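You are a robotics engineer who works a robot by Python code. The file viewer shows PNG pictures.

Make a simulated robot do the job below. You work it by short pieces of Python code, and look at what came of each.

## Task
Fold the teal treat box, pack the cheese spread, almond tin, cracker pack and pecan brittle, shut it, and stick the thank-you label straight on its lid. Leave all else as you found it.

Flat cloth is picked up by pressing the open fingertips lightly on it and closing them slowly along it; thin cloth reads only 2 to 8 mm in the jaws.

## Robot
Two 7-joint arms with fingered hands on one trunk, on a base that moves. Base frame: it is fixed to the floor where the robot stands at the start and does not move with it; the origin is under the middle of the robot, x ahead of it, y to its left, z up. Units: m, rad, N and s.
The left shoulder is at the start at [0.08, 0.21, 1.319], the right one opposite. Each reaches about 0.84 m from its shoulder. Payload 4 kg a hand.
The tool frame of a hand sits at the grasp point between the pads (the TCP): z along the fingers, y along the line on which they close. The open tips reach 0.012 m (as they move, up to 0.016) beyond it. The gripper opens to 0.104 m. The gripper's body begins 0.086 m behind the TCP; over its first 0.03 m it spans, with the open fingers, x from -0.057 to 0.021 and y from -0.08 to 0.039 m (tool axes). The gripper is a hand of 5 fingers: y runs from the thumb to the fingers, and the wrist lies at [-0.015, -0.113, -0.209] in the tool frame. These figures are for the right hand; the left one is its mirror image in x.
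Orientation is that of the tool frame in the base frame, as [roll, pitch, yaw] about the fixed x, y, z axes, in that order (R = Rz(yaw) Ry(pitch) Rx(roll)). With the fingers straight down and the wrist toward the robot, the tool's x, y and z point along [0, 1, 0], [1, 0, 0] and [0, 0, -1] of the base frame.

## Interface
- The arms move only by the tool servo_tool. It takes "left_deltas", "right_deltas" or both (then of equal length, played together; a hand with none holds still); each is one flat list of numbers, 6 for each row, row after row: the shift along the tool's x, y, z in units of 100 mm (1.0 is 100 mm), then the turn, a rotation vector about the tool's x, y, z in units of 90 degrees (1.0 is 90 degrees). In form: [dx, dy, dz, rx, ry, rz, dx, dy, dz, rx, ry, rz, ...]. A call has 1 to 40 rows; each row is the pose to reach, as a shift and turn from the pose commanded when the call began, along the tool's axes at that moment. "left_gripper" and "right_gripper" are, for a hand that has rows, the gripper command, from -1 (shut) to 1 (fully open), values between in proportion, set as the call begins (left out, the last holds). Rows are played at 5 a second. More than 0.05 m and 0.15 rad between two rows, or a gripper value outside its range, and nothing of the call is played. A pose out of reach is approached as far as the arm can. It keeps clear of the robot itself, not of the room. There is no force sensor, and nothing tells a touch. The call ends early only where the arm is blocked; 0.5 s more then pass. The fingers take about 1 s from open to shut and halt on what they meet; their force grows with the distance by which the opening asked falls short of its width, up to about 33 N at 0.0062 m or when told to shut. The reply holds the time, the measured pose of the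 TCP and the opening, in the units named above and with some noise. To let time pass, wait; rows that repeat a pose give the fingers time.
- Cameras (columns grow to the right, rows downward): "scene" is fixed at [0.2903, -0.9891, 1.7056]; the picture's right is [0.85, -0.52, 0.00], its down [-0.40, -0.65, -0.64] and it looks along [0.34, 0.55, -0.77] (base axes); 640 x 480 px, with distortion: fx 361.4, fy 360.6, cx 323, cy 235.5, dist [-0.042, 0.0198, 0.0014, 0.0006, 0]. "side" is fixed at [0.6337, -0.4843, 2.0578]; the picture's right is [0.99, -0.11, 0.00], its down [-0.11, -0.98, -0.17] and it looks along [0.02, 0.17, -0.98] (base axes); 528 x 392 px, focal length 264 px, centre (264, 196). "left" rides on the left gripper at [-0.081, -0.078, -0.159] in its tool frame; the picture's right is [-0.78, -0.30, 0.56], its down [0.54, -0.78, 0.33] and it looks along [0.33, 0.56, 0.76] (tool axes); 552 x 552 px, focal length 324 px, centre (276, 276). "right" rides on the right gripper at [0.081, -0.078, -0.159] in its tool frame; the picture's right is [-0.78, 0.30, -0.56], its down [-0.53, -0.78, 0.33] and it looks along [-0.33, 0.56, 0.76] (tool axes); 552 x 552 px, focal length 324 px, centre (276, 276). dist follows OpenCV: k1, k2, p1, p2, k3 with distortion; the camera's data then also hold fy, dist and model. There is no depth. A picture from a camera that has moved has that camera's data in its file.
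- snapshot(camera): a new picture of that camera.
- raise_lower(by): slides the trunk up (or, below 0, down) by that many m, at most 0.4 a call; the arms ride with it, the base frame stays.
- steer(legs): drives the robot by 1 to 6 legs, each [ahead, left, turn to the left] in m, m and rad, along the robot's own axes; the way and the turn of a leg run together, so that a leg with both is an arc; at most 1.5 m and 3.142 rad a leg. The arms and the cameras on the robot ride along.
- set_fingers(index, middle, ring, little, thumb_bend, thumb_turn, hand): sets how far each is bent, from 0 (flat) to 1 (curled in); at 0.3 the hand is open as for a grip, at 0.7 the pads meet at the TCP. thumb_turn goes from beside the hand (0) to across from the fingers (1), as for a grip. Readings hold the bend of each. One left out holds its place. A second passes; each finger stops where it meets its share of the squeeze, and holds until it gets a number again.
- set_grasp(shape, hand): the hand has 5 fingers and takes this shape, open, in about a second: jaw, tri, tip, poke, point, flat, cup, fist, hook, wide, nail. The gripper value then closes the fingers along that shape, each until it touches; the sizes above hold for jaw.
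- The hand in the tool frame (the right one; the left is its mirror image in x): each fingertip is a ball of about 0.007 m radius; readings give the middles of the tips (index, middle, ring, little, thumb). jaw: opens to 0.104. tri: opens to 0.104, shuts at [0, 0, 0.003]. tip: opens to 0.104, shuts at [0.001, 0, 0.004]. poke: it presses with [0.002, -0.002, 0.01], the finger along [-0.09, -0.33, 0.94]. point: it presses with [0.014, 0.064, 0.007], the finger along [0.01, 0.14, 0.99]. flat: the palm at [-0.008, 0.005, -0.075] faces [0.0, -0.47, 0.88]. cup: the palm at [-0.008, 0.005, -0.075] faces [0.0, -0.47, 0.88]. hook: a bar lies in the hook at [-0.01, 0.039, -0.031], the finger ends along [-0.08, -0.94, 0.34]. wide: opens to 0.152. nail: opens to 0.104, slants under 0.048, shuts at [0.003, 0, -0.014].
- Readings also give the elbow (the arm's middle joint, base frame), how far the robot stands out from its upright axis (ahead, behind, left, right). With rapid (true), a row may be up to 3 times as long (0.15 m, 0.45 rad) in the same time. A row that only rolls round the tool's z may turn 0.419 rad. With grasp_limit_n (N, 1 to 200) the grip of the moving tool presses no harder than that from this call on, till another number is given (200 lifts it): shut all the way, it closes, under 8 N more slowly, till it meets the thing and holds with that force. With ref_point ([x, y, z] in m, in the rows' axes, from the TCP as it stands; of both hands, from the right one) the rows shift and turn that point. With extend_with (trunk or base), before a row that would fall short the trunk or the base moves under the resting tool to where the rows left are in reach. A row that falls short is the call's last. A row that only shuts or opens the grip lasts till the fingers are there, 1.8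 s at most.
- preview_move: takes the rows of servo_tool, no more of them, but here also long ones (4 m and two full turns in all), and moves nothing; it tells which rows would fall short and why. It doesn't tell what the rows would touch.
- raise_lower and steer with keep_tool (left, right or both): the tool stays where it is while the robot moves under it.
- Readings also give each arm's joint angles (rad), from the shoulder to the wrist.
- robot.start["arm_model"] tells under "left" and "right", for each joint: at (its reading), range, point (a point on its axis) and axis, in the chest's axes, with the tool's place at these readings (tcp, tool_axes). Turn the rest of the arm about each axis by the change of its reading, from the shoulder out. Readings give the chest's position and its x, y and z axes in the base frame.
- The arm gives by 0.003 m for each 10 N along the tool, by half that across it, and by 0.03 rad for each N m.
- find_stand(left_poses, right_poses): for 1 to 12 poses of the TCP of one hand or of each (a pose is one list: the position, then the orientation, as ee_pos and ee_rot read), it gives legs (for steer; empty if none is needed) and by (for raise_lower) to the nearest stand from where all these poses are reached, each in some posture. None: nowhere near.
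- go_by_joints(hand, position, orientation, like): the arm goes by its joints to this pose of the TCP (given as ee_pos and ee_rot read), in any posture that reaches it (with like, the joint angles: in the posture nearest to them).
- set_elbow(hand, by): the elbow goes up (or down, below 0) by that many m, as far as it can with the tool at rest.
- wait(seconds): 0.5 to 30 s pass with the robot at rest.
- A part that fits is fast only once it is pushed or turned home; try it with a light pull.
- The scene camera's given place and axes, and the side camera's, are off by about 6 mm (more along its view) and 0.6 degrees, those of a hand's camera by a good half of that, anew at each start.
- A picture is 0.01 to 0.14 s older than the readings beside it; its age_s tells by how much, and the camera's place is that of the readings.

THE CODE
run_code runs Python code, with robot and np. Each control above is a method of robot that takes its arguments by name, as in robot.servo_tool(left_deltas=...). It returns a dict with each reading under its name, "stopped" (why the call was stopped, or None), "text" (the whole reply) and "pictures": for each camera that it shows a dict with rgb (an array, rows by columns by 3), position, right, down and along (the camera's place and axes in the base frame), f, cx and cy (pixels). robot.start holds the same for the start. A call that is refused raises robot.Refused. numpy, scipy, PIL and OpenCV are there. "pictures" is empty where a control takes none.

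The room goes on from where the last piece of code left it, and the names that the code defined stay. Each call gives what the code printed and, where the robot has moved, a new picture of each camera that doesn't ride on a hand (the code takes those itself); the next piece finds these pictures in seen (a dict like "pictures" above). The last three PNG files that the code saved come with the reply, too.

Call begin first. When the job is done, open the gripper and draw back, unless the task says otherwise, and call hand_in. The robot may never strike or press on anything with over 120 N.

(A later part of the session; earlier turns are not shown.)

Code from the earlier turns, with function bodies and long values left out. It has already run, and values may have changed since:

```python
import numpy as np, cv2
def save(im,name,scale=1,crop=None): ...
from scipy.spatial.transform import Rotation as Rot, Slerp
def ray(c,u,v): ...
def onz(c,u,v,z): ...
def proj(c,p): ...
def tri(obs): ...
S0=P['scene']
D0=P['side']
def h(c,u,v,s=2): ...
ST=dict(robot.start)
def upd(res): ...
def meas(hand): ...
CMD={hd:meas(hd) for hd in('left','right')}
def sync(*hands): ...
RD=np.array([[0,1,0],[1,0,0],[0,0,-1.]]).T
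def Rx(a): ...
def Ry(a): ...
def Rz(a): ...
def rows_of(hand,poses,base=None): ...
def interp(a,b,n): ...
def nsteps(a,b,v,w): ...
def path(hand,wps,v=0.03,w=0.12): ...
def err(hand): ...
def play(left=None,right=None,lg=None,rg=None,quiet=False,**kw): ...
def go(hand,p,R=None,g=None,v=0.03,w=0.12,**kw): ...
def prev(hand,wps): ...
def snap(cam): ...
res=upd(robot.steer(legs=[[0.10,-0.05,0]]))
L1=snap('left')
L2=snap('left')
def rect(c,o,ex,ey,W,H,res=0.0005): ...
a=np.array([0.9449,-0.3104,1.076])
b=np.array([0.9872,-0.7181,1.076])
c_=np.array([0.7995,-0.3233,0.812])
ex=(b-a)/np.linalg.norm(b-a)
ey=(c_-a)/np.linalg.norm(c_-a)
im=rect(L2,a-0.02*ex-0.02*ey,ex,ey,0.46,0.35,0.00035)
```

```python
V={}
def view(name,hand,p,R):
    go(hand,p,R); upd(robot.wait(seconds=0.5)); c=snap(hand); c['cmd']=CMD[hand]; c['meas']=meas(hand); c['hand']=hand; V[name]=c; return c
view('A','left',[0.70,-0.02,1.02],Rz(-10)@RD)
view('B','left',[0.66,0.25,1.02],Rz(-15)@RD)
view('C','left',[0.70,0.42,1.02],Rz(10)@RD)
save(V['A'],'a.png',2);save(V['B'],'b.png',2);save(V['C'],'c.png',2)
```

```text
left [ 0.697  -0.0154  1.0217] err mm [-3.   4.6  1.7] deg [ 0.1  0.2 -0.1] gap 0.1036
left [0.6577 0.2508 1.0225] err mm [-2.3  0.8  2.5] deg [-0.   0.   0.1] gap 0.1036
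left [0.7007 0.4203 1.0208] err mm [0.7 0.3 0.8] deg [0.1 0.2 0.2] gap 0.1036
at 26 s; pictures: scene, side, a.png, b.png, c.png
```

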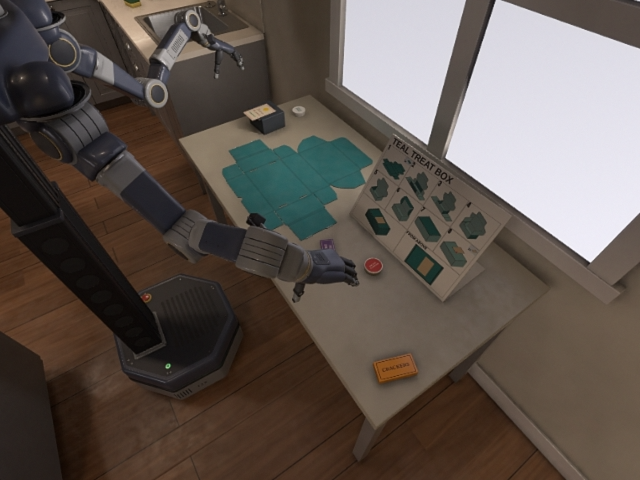

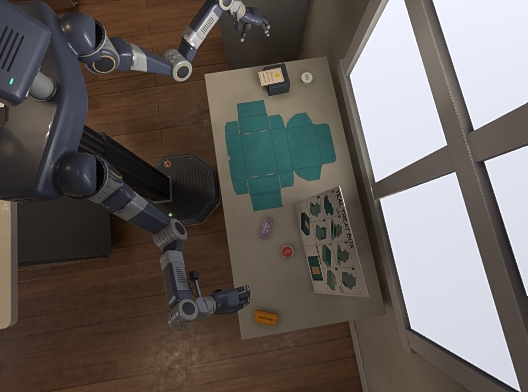

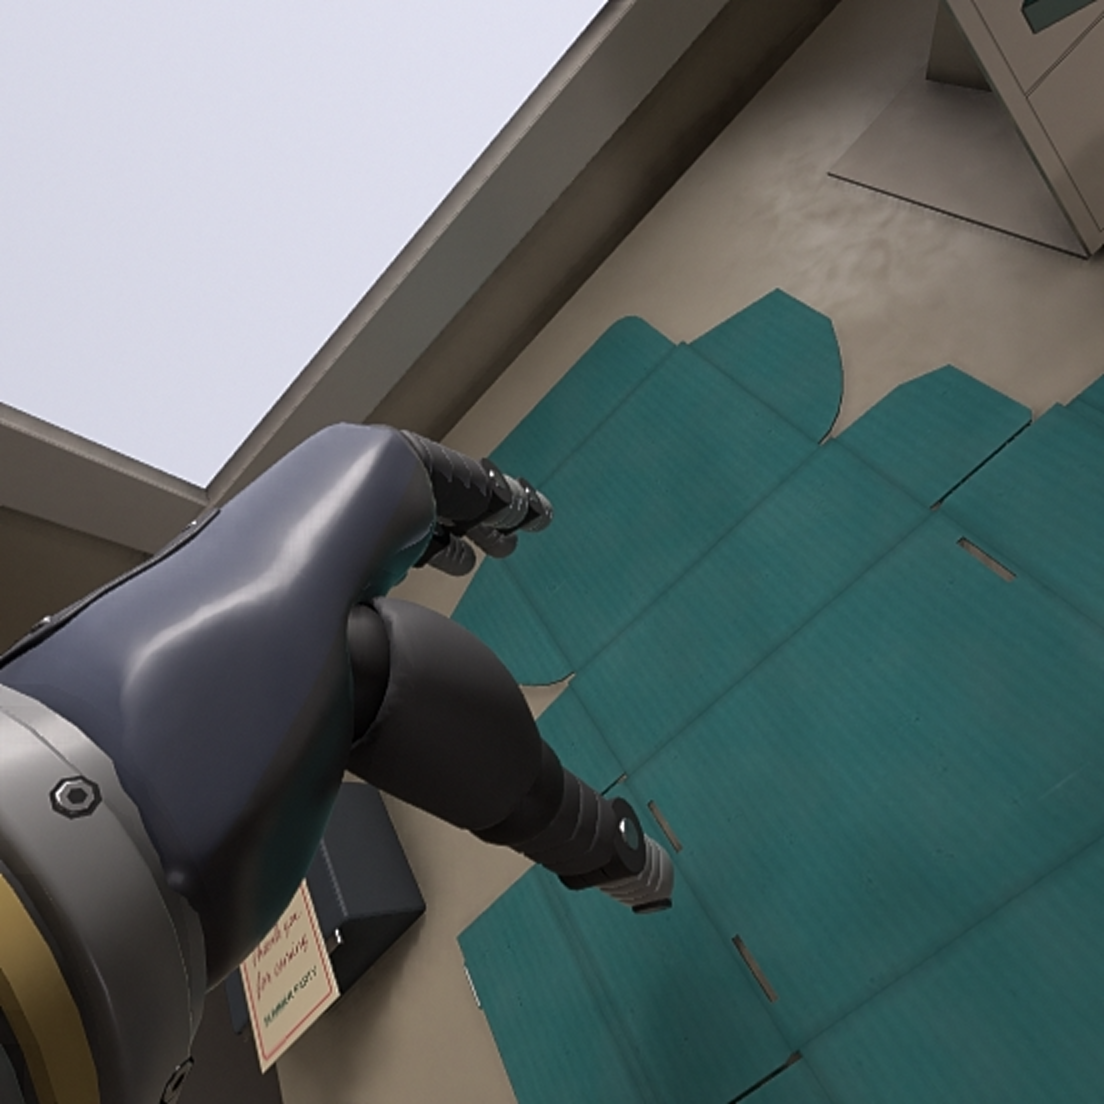

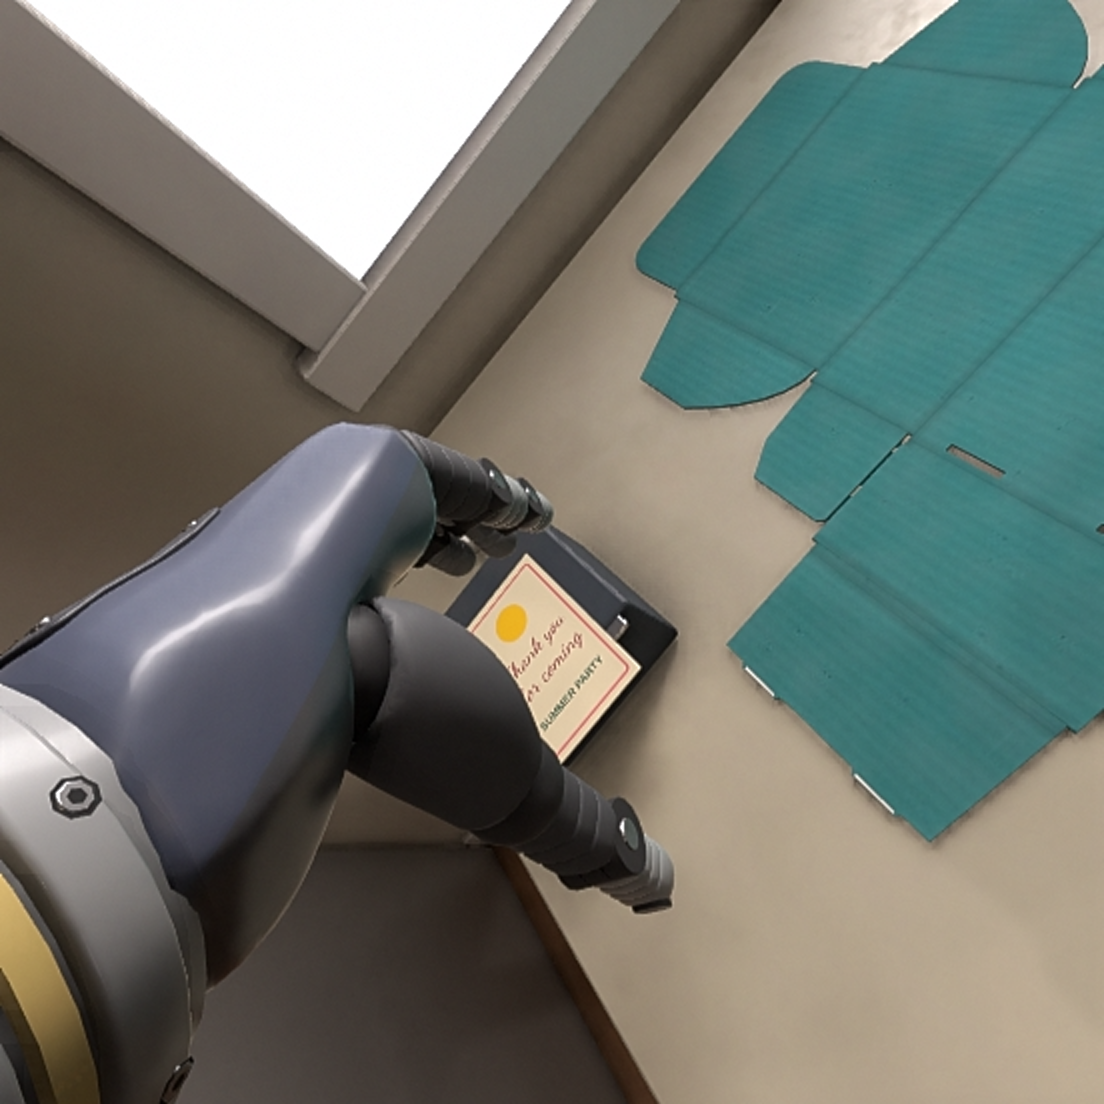

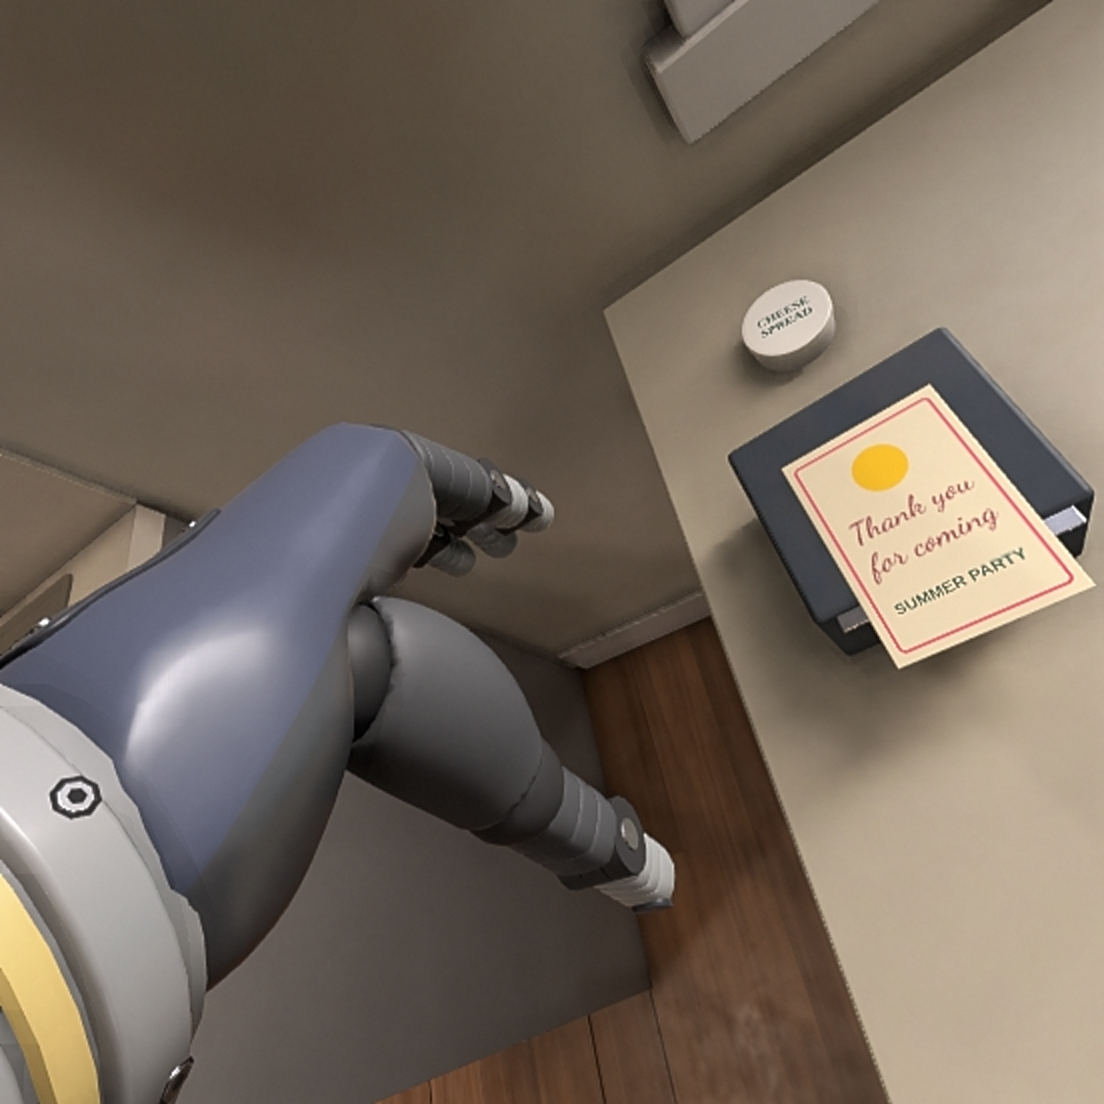

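```python
view('D','left',[0.52,0.16,1.04],Rz(10)@RD)
view('E','left',[0.55,-0.10,1.02],Rz(-20)@RD)
view('F','left',[0.50,0.05,0.95],Rz(0)@Ry(-20)@RD)
save(V['D'],'a.png',2);save(V['E'],'b.png',2);save(V['F'],'c.png',2)
```

```text
left [0.5213 0.1563 1.0397] err mm [ 1.3 -3.7 -0.3] deg [0.2 0.1 0.2] gap 0.1036
left [ 0.5487 -0.1008  1.0222] err mm [-1.3 -0.8  2.2] deg [-0.2  0.2 -0. ] gap 0.1036
left [0.497  0.051  0.9536] err mm [-3.   1.   3.6] deg [ 0.2  0.  -0.5] gap 0.1036
at 35 s; pictures: scene, side, a.png, b.png, c.png
```

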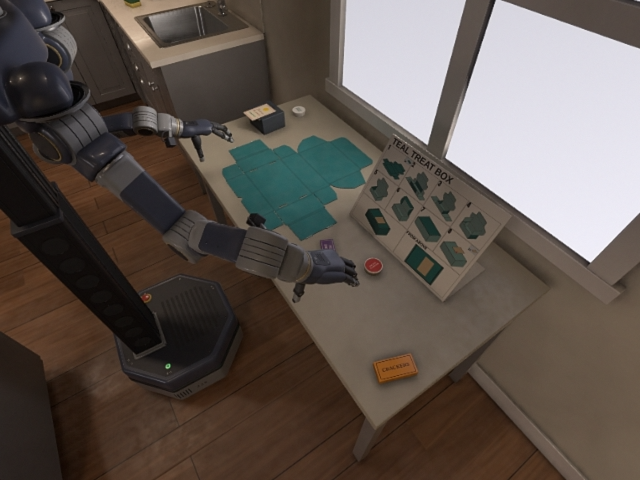

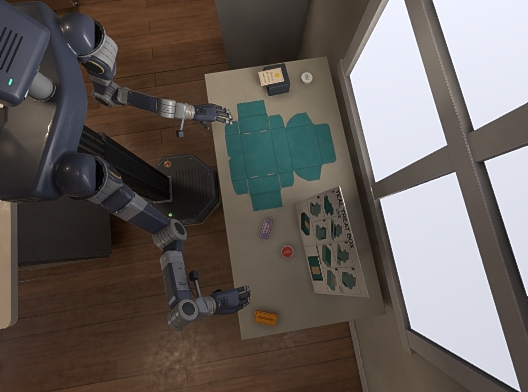

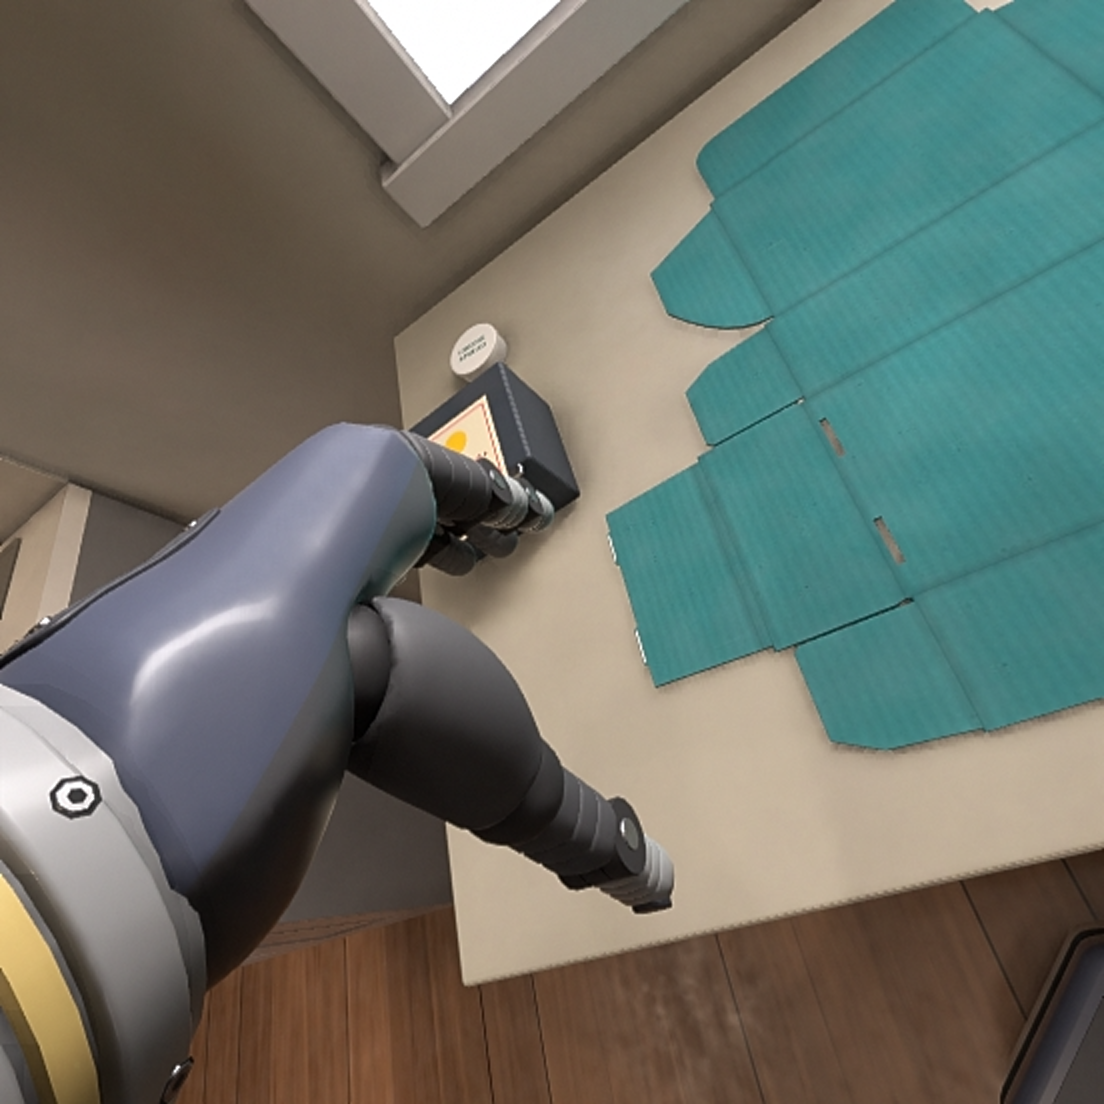

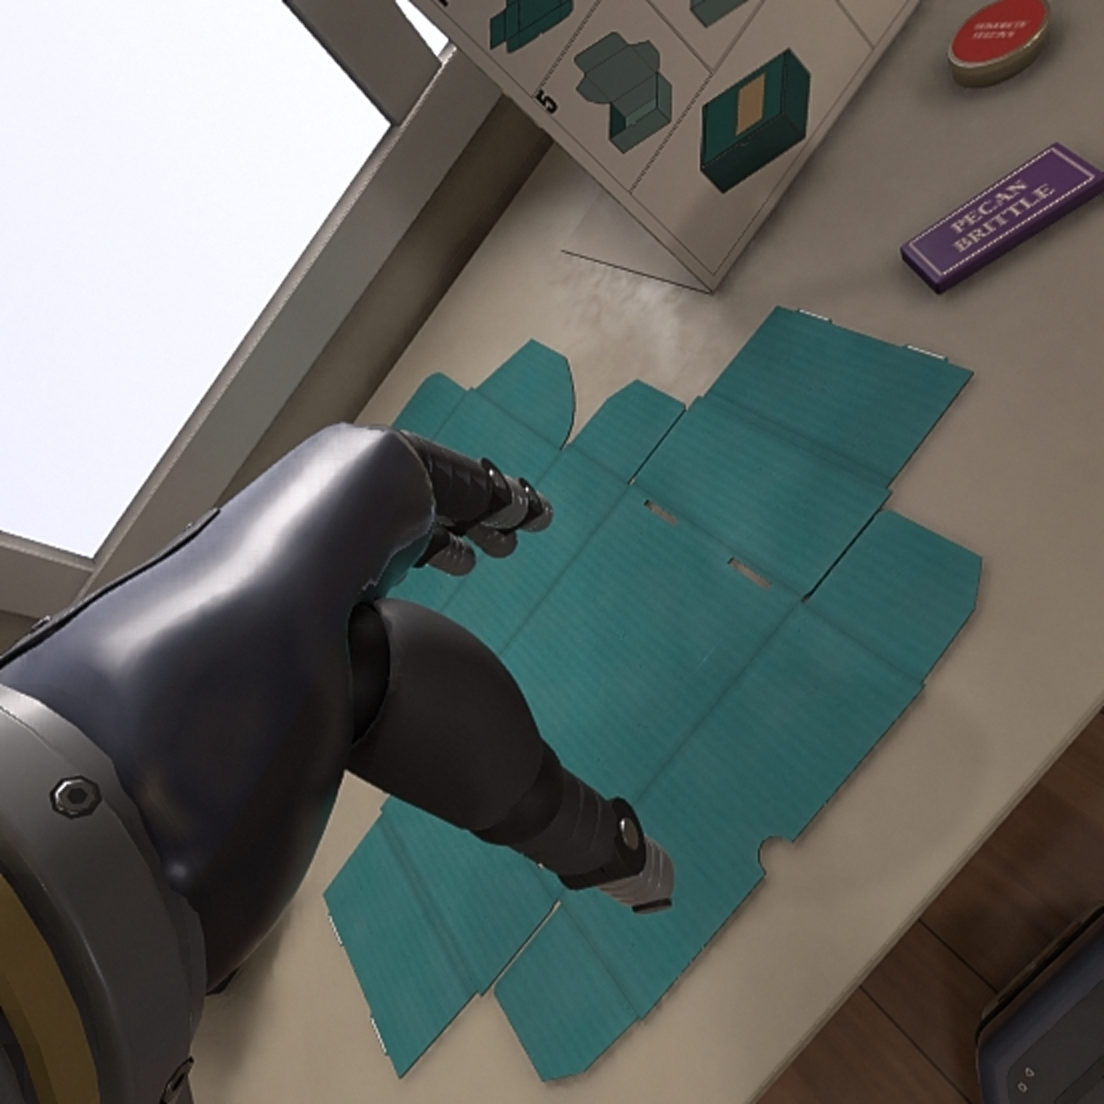

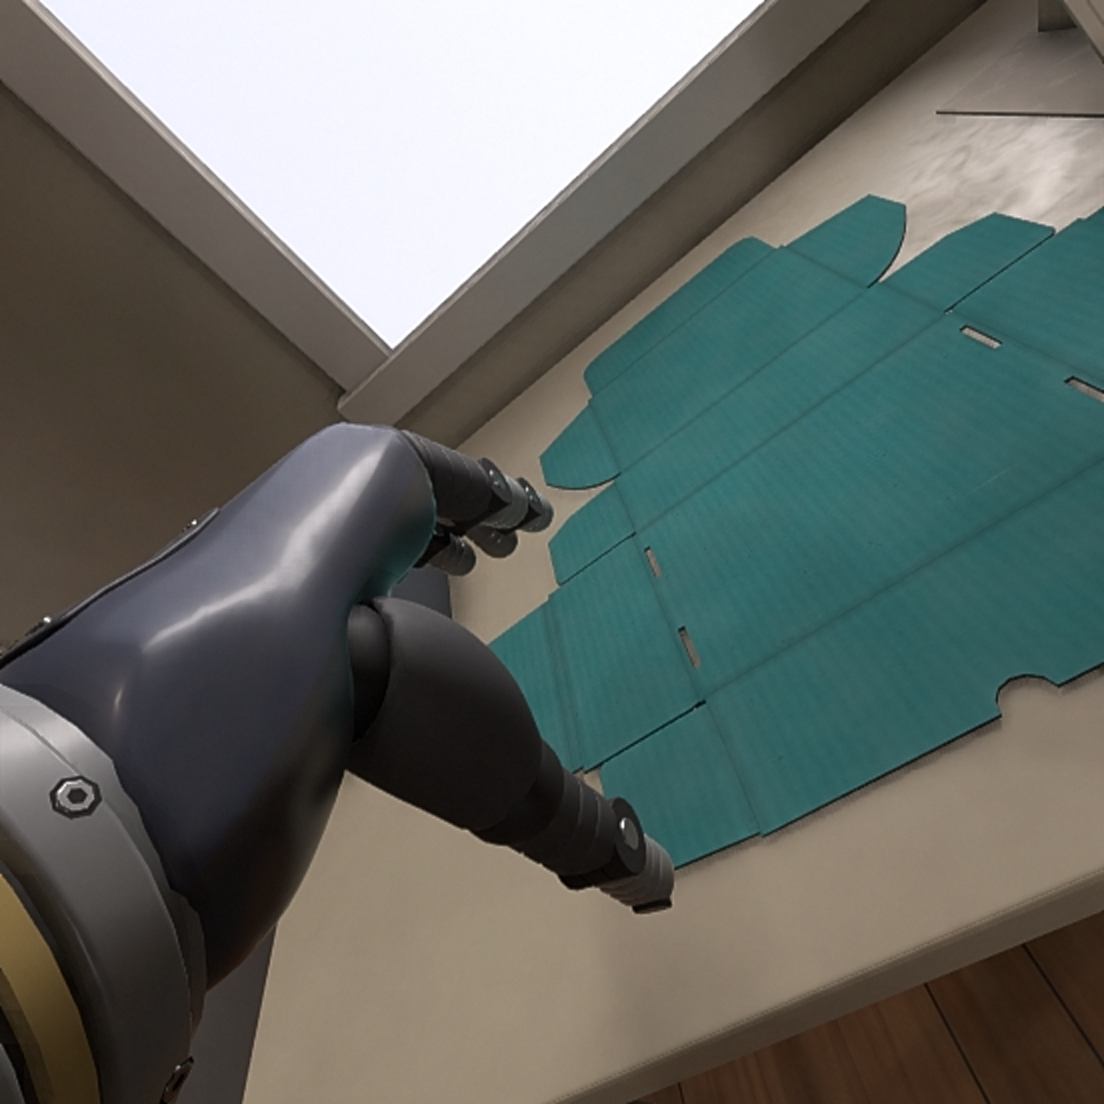

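```python
for k in 'ABCDEF':
    c=V[k];p,R=c['meas'];print(R.T@(c['position']-p),R.T@c['right'],R.T@c['along'])
go('left',[0.48,0.25,1.05],RD)
view('G','right',[0.60,-0.30,1.0],Rz(10)@RD)
view('H','right',[0.70,-0.12,1.0],Rz(25)@RD)
view('I','right',[0.50,-0.20,0.98],Rz(0)@Ry(-10)@RD)
save(V['G'],'a.png',2);save(V['H'],'b.png',2);save(V['I'],'c.png',2)
```

```text
[-0.0819 -0.0784 -0.1593] [-0.777  -0.2977  0.5546] [0.3326 0.5538 0.7632]
[-0.0814 -0.0786 -0.1601] [-0.7755 -0.2957  0.5578] [0.3344 0.5569 0.7603]
[-0.0818 -0.0778 -0.159 ] [-0.7754 -0.2974  0.5571] [0.3337 0.556  0.7612]
[-0.0811 -0.0796 -0.1585] [-0.7753 -0.2957  0.5582] [0.335  0.5566 0.7602]
[-0.0825 -0.0768 -0.1591] [-0.7758 -0.2971  0.5567] [0.3329 0.5567 0.7611]
[-0.0815 -0.0752 -0.1579] [-0.777  -0.2959  0.5555] [0.3339 0.5544 0.7623]
left [0.4808 0.2512 1.0513] err mm [0.8 1.2 1.3] deg [-0.  -0.1 -0.3] gap 0.1036
right [ 0.6003 -0.3032  0.9999] err mm [ 0.3 -3.2 -0.1] deg [-0.1  0.2  0.2] gap 0.1038
right [ 0.7018 -0.1192  0.9981] err mm [ 1.8  0.8 -1.9] deg [0.  0.3 0.3] gap 0.1038
right [ 0.5003 -0.2011  0.981 ] err mm [ 0.3 -1.1  1. ] deg [-0.1  0.2 -0. ] gap 0.1038
at 46 s; pictures: scene, side, a.png, b.png, c.png
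```

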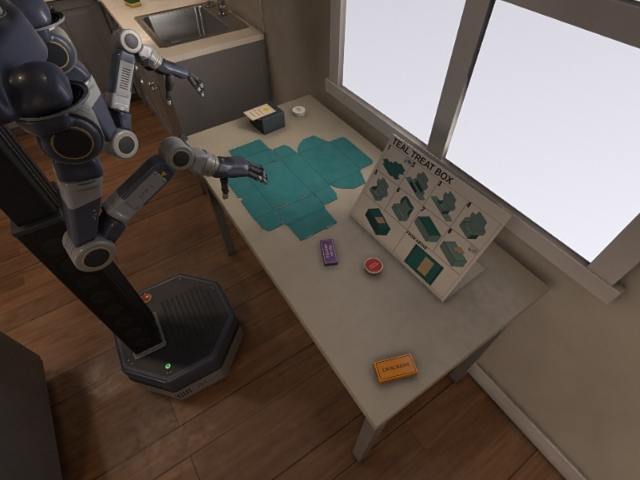

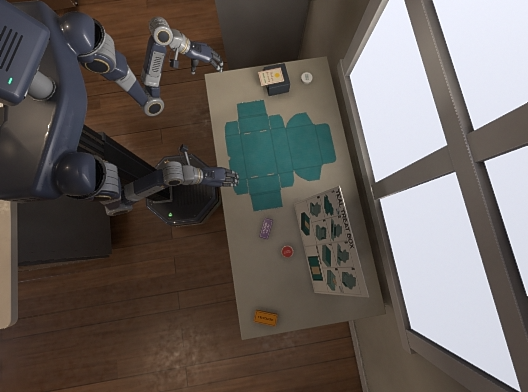

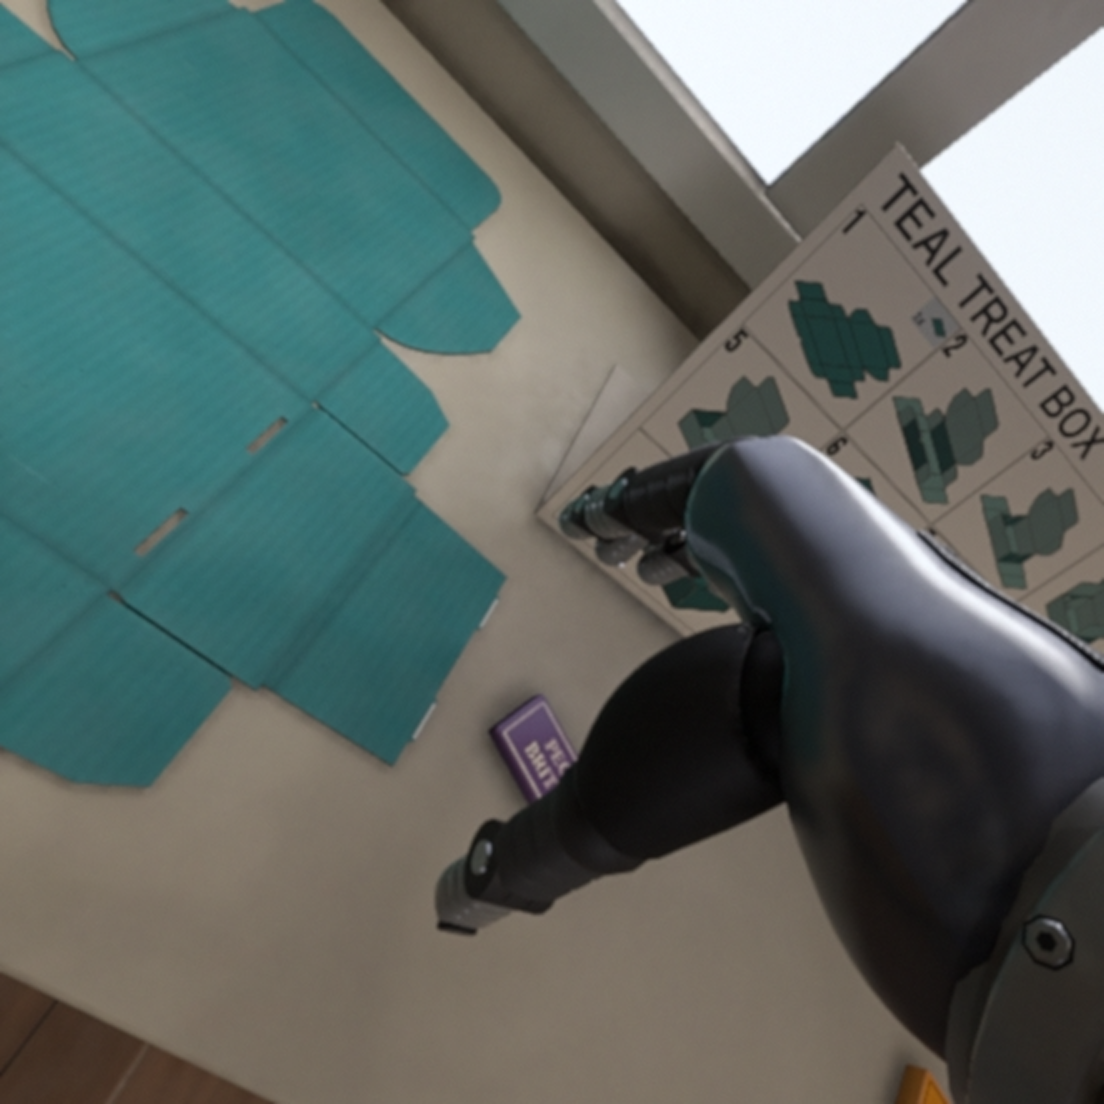

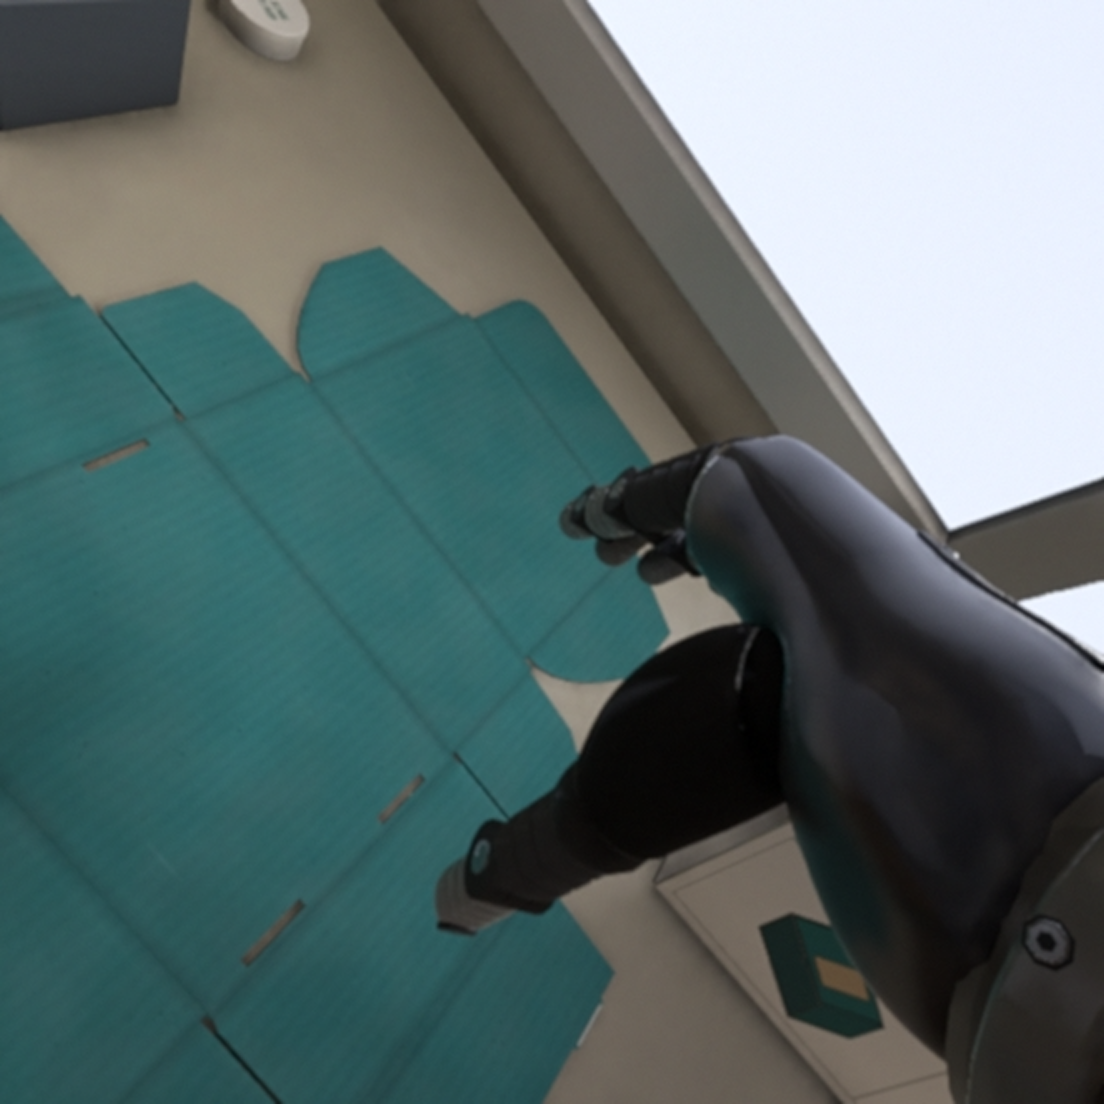

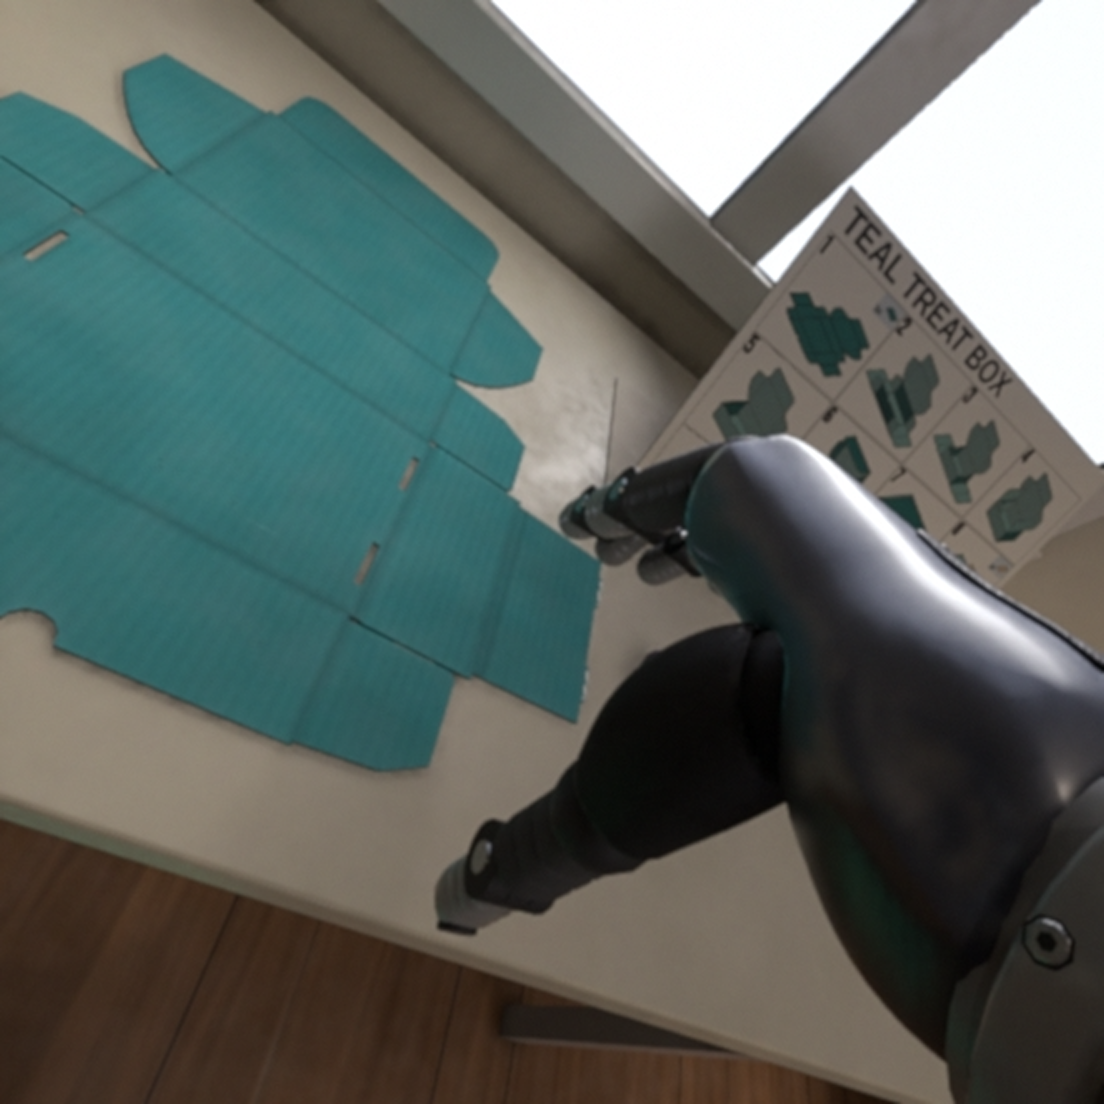

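```python
from scipy.optimize import least_squares
OBS={
'wRt':dict(A=(778,289),E=(532,339),F=(869,195),G=(521,318),I=(542,349),H=(669,630),S=(662,412),T=(519,558)),
'wLt':dict(B=(641,378),D=(651,274),F=(540,457),H=(381,246),I=(165,54),S=(456,222),T=(464,290)),
'eBR':dict(A=(949,365),E=(636,379),F=(996,213),G=(449,425),I=(524,447)),
'eBL':dict(B=(755,478),D=(686,394),F=(549,541),H=(195,282),I=(20,92)),
'iRb':dict(E=(777,306),G=(507,577),H=(614,972),S=(548,572),T=(370,666)),
'iRf':dict(E=(973,372),G=(394,766),I=(577,723),S=(403,642),T=(254,685)),
'iLb':dict(A=(457,938),B=(728,643),D=(607,515),E=(324,896),S=(239,238),T=(295,240)),
'iLf':dict(B=(932,840),D=(657,686),E=(401,1077),S=(116,286)),
'fwL':dict(D=(984,731),E=(641,1020),F=(763,836)),
'fwR':dict(E=(924,685),I=(292,744)),
'sRb':dict(A=(986,559),E=(661,512),F=(981,337),G=(267,435),H=(402,798),I=(410,473),S=(413,465),T=(322,538)),
'sRf':dict(E=(749,573),G=(161,532),H=(273,932),I=(367,563),S=(334,501),T=(257,547)),
'sLb':dict(A=(665,826),B=(976,461),D=(832,437),F=(653,562),H=(116,455),I=(46,245),S=(290,329),T=(293,364)),
'sLf':dict(A=(755,968),D=(889,539),F=(689,647),S=(215,361),T=(229,374)),
'tBL':dict(C=(604,312),D=(394,339),S=(440,61),T=(546,66)),
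'card':dict(A=(828,174),E=(562,251),F=(937,113),G=(613,366),I=(616,378)),
'cardTL':dict(G=(899,142),I=(851,185),S=(775,215),T=(598,585)),
'labBR':dict(B=(527,554),C=(930,384),D=(486,395),S=(305,124),T=(378,165)),
'labFR':dict(A=(341,993),B=(641,666),C=(1096,586),S=(211,164),T=(286,184)),
'labFL':dict(A=(263,1072),C=(899,668),T=(272,126)),
'cheese':dict(C=(787,318),D=(473,349),S=(395,117),T=(467,150)),
'sill':dict(B=(359,411),C=(690,144),D=(424,228),F=(386,430)),
}
del OBS['sill']['F']
MOUNT={}
for hd,sx in(('left',-1),('right',1)):
    ks=[k for k in V if V[k]['hand']==hd]
    t=np.array([0.081*sx,-0.078,-0.159])
    Rm=Rot.from_matrix([V[k]['meas'][1].T@np.array([V[k]['right'],V[k]['down'],V[k]['along']]).T for k in ks]).mean().as_matrix()
    MOUNT[hd]=(t,Rm)
def pix(k,uv):
    if k=='S': return np.array([200+(uv[0]+.5)/4-.5,80+(uv[1]+.5)/4-.5])
    if k=='T': return np.array([190+(uv[0]+.5)/4-.5,40+(uv[1]+.5)/4-.5])
    return (np.array(uv)+.5)/2-.5
def mkcam(c,p,R):
    d={k:v for k,v in c.items()}; d['position']=p; d['right'],d['down'],d['along']=R.T; return d
def camR(c): return np.array([c['right'],c['down'],c['along']]).T
rv=lambda v:Rot.from_rotvec(v).as_matrix()
names=list(OBS);views=list(V)
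X0=np.array([tri([({'S':S0,'T':D0}.get(k) or V[k],*pix(k,uv)) for k,uv in OBS[n].items()])[0] for n in names])
def unpack(x):
    i=0;o={}
    for k in['mleft','mright','Dleft','Dright','S','T']+views: o[k]=x[i:i+6];i+=6
    o['c']=x[i:i+1];i+=1
    o['X']=x[i:].reshape(-1,3);return o
PC=np.array([0.6,0,1.0])
def cams(o):
    C={};TP={}
    for k in views:
        hd=V[k]['hand'];p,R=V[k]['cmd'];D=o['D'+hd]
        p=PC+rv(D[3:])@(p-PC)+D[:3]+o[k][:3];R=rv(o[k][3:])@rv(D[3:])@R;TP[k]=(p,R)
        t,Rm=MOUNT[hd];m=o['m'+hd]
        C[k]=mkcam(V[k],p+R@(t+m[:3]),R@rv(m[3:])@Rm)
    for k,c in(('S',S0),('T',D0)): C[k]=mkcam(c,c['position']+o[k][:3],rv(o[k][3:])@camR(c))
    return C,TP
def resid(x,show=False):
    o=unpack(x);C,TP=cams(o);r=[]
    for n,X in zip(names,o['X']):
        for k,uv in OBS[n].items():
            e=proj(C[k],X)[0]-0.5-pix(k,uv); r+=list(e/0.5)
            if show and np.linalg.norm(e)>1: print(n,k,e)
    d=np.radians(1)
    for hd in('left','right'):
        r+=list(o['m'+hd][:3]/0.003)+list(o['m'+hd][3:]/(0.35*d))+list(o['D'+hd][:3]/0.005)+list(o['D'+hd][3:]/(0.5*d))
    for k in 'ST': r+=list(o[k][:3]/0.008)+list(o[k][3:]/(0.6*d))
    for k in views:
        r+=list(o[k][:3]/0.0008)+list(o[k][3:]/(0.15*d))
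        r+=list((TP[k][0]-V[k]['meas'][0])/0.0017)+list(Rot.from_matrix(TP[k][1]@V[k]['meas'][1].T).as_rotvec()/(0.2*d))
    r.append(o['c'][0])
    return np.array(r)
x0=np.concatenate([np.zeros(6*(6+len(views))+1),X0.ravel()])
sol=least_squares(resid,x0,loss='soft_l1',x_scale=0.001)
o=unpack(sol.x);resid(sol.x,True);print(sol.cost,len(sol.fun))
for k in['mleft','mright','Dleft','Dright','S','T']+views: print(k,o[k][:3]*1000,np.degrees(o[k][3:]))
PT=dict(zip(names,o['X']))
for n in names: print(n,PT[n])
CB,_=cams(o)
```

```text
eBL F [0.0185 1.1034]
iLb E [-0.2147 -1.0007]
47.18884230171153 365
mleft [-1.875  -1.3593 -3.1135] [ 0.0088 -0.3153 -0.0435]
mright [-2.5936  0.6539  2.536 ] [ 0.1582 -0.1283  0.0852]
Dleft [-0.9105  0.3917  2.0122] [ 0.0368  0.134  -0.0128]
Dright [-0.1365 -0.8769 -1.0572] [-0.0825  0.3021  0.0657]
S [ 0.744  -5.2584 -5.4774] [-0.3404 -0.0005  0.507 ]
T [2.1983 0.739  1.0582] [-0.2821 -0.1565 -0.2164]
A [-0.8361  2.1509  0.2482] [ 0.0688  0.0601 -0.0013]
B [-0.8817  0.4237  0.9536] [ 0.0223 -0.1296  0.1031]
C [ 0.9563 -0.1703 -0.3577] [0.0061 0.0186 0.0518]
D [ 0.4532 -3.4242 -1.1459] [-0.0515  0.0563  0.0516]
E [ 0.4269 -0.5313 -0.2699] [-0.1442 -0.0208 -0.0547]
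F [-0.2481  0.2916  0.5202] [ 0.0824  0.0188 -0.2873]
G [-0.2881 -2.0372 -0.3448] [-0.0493 -0.0265  0.0056]
H [ 0.8298  0.7331 -0.2437] [0.0486 0.0494 0.0733]
I [-0.3342  0.187   0.6919] [-0.0205 -0.0499 -0.0438]
wRt [ 0.944  -0.2187  0.8015]
wLt [0.928  0.1359 0.8015]
eBR [ 0.8079 -0.2364  0.8024]
eBL [0.7911 0.1407 0.8012]
iRb [ 0.7467 -0.331   0.802 ]
iRf [ 0.6067 -0.3376  0.8022]
iLb [0.7198 0.2283 0.8032]
iLf [0.5799 0.2215 0.802 ]
fwL [0.5042 0.0557 0.8015]
fwR [ 0.5153 -0.1791  0.8043]
sRb [ 0.709  -0.1664  0.8027]
sRf [ 0.6281 -0.1699  0.8031]
sLb [0.6985 0.0611 0.8018]
sLf [0.6179 0.0572 0.8022]
tBL [1.0829 0.4443 0.7972]
card [ 0.9905 -0.3032  0.8016]
cardTL [ 0.9531 -0.3084  1.0638]
labBR [0.8278 0.2765 0.8741]
labFR [0.7145 0.2637 0.8732]
labFL [0.7057 0.3395 0.8744]
cheese [0.954  0.3183 0.8215]
sill [1.1019 0.326  0.8683]
at 46 s; pictures: none, as the robot has not moved
```

```python
def resid2(x):
    o=unpack(x);C,TP=cams(o);r=[]
    for n,X in zip(names,o['X']):
        for k,uv in OBS[n].items():
            r+=list((proj(C[k],X)[0]-0.5-pix(k,uv))/0.35)
    d=np.radians(1)
    for hd in('left','right'):
        r+=list(o['m'+hd][:3]/0.003)+list(o['m'+hd][3:]/(0.35*d))+list(o['D'+hd][:3]/0.005)+list(o['D'+hd][3:]/(0.5*d))
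    for k in 'ST': r+=list(o[k][:3]/0.008)+list(o[k][3:]/(0.6*d))
    for k in views:
        r+=list(o[k][:3]/0.002)+list(o[k][3:]/(0.2*d))
        r+=list((TP[k][0]-V[k]['meas'][0])/0.002)+list(Rot.from_matrix(TP[k][1]@V[k]['meas'][1].T).as_rotvec()/(0.2*d))
    r.append(o['c'][0])
    return np.array(r)
sol2=least_squares(resid2,sol.x,x_scale=0.001);o2=unpack(sol2.x);C2,TP2=cams(o2)
for k in['mleft','mright','Dleft','Dright','S','T']: print(k,o2[k][:3]*1000,np.degrees(o2[k][3:]))
for k in views: print(k,'true-cmd',np.round(o2[k][:3]*1000,1),'true-meas',np.round((TP2[k][0]-V[k]['meas'][0])*1000,1),'rot',np.round(np.degrees(o2[k][3:]),2),np.round(np.degrees(Rot.from_matrix(TP2[k][1]@V[k]['meas'][1].T).as_rotvec()),2))
PT=dict(zip(names,o2['X']))
for n in names: print(n,PT[n])
# blank frame
cen=np.mean([PT[k] for k in('sRb','sRf','sLb','sLf')],0)
ey=(PT['iLb']+PT['iLf']-PT['iRb']-PT['iRf']);ey[2]=0;ey/=np.linalg.norm(ey);ex=np.array([ey[1],-ey[0],0])
print(cen,np.degrees(np.arctan2(ex[1],ex[0])))
for n in names: print(n,np.round(np.array([(PT[n]-cen)@ex,(PT[n]-cen)@ey])*1000,1))
def rect(c,o,ex,ey,W,H,res=0.0005):
    uu,vv=np.meshgrid(np.arange(int(W/res))*res,np.arange(int(H/res))*res)
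    pts=np.array(o)+uu[...,None]*np.array(ex)+vv[...,None]*np.array(ey)
    q=(proj(c,pts.reshape(-1,3))-0.5).reshape(uu.shape+(2,)).astype(np.float32)
    return cv2.remap(c['rgb'],q[...,0],q[...,1],cv2.INTER_CUBIC)
for k,f in(('E','a.png'),('B','b.png'),('F','c.png')):
    im=rect(C2[k],cen+0.36*ex+0.30*ey,-ey,-ex,0.6,0.56,0.0005); save(np.clip(im*1.4,0,255).astype(np.uint8),f)
```

```text
mleft [-0.747  -1.7651 -2.3278] [-0.0199 -0.2827 -0.0467]
mright [-1.3628  0.6339  2.6169] [ 0.2179 -0.0631  0.1244]
Dleft [-1.0479  0.2098  1.9662] [ 0.0386  0.1324 -0.0369]
Dright [ 0.0615 -1.1909 -1.0897] [-0.0779  0.2711  0.072 ]
S [ 1.466  -6.1761 -6.2249] [-0.2693  0.0509  0.5365]
T [3.0283 1.7077 1.5476] [-0.2883 -0.1087 -0.2044]
A true-cmd [-1.   2.6  0.6] true-meas [-0.8 -0.6 -0. ] rot [ 0.04  0.07 -0.01] [-0.01  0.    0.03]
B true-cmd [-1.5  0.6  1.5] true-meas [-0.4 -0.2  0.5] rot [ 0.01 -0.16  0.16] [-0.02 -0.05  0.01]
C true-cmd [ 1.5 -0.  -0.9] true-meas [ 0.3 -0.3  0.5] rot [ 0.03 -0.    0.07] [-0.02 -0.03 -0.06]
D true-cmd [ 1.  -3.2 -1.8] true-meas [-1.3  1.   0.7] rot [-0.04  0.02  0.1 ] [-0.09 -0.01 -0.03]
E true-cmd [ 0.3 -0.6 -0.5] true-meas [ 0.5  0.3 -0.6] rot [-0.11 -0.01 -0.07] [ 0.15 -0.12 -0.06]
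F true-cmd [-0.4  0.6  1.3] true-meas [ 1.5  0.2 -0. ] rot [ 0.09  0.12 -0.28] [-0.16  0.11  0.13]
G true-cmd [-0.6 -2.2 -1. ] true-meas [-0.4 -0.1 -1.3] rot [-0.02 -0.12  0.03] [ 0.05 -0.04 -0.11]
H true-cmd [ 1.6  1.3 -0.3] true-meas [-0.3 -0.1  0.4] rot [0.04 0.13 0.08] [-0.06  0.04 -0.01]
I true-cmd [-0.9  0.7  1.2] true-meas [ 0.8  0.2 -0.1] rot [-0.05  0.01 -0.08] [-0.01  0.05  0.03]
wRt [ 0.9443 -0.2176  0.8003]
wLt [0.928  0.1373 0.8009]
eBR [ 0.8079 -0.2353  0.8013]
eBL [0.7907 0.1421 0.801 ]
iRb [ 0.7466 -0.33    0.8006]
iRf [ 0.6063 -0.3365  0.801 ]
iLb [0.7195 0.2297 0.8028]
iLf [0.5797 0.2227 0.8014]
fwL [0.5043 0.0573 0.8003]
fwR [ 0.5154 -0.1779  0.8021]
sRb [ 0.7088 -0.1651  0.8018]
sRf [ 0.6279 -0.1687  0.8021]
sLb [0.6982 0.0625 0.8016]
sLf [0.6176 0.0587 0.8019]
tBL [1.0823 0.4454 0.7971]
card [ 0.9914 -0.3025  0.8   ]
cardTL [ 0.9533 -0.3078  1.063 ]
labBR [0.8275 0.2779 0.8737]
labFR [0.7143 0.2652 0.8729]
labFL [0.7056 0.3407 0.8744]
cheese [0.9535 0.3196 0.8212]
sill [1.1006 0.3272 0.8685]
[ 0.6631 -0.0531  0.8018] 2.754476709500899
wRt [ 272.9 -177.8]
wLt [273.8 177.5]
eBR [ 135.8 -188.9]
eBL [136.8 188.9]
iRb [  70.1 -280.6]
iRf [ -70.3 -280.3]
iLb [ 69.9 279.8]
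iLf [-70.1 279.6]
fwL [-153.3  117.9]
fwR [-153.6 -117.5]
sRb [  40.3 -114. ]
sRf [ -40.7 -113.7]
sLb [ 40.6 113.9]
sLf [-40.1 113.9]
tBL [442.6 477.8]
card [ 315.9 -264.8]
cardTL [ 277.6 -268.3]
labBR [180.1 322.8]
labFR [ 66.4 315.5]
labFL [ 61.3 391.4]
cheese [308.  358.3]
sill [455.3 358.8]
at 46 s; pictures: a.png, b.png, c.png
```

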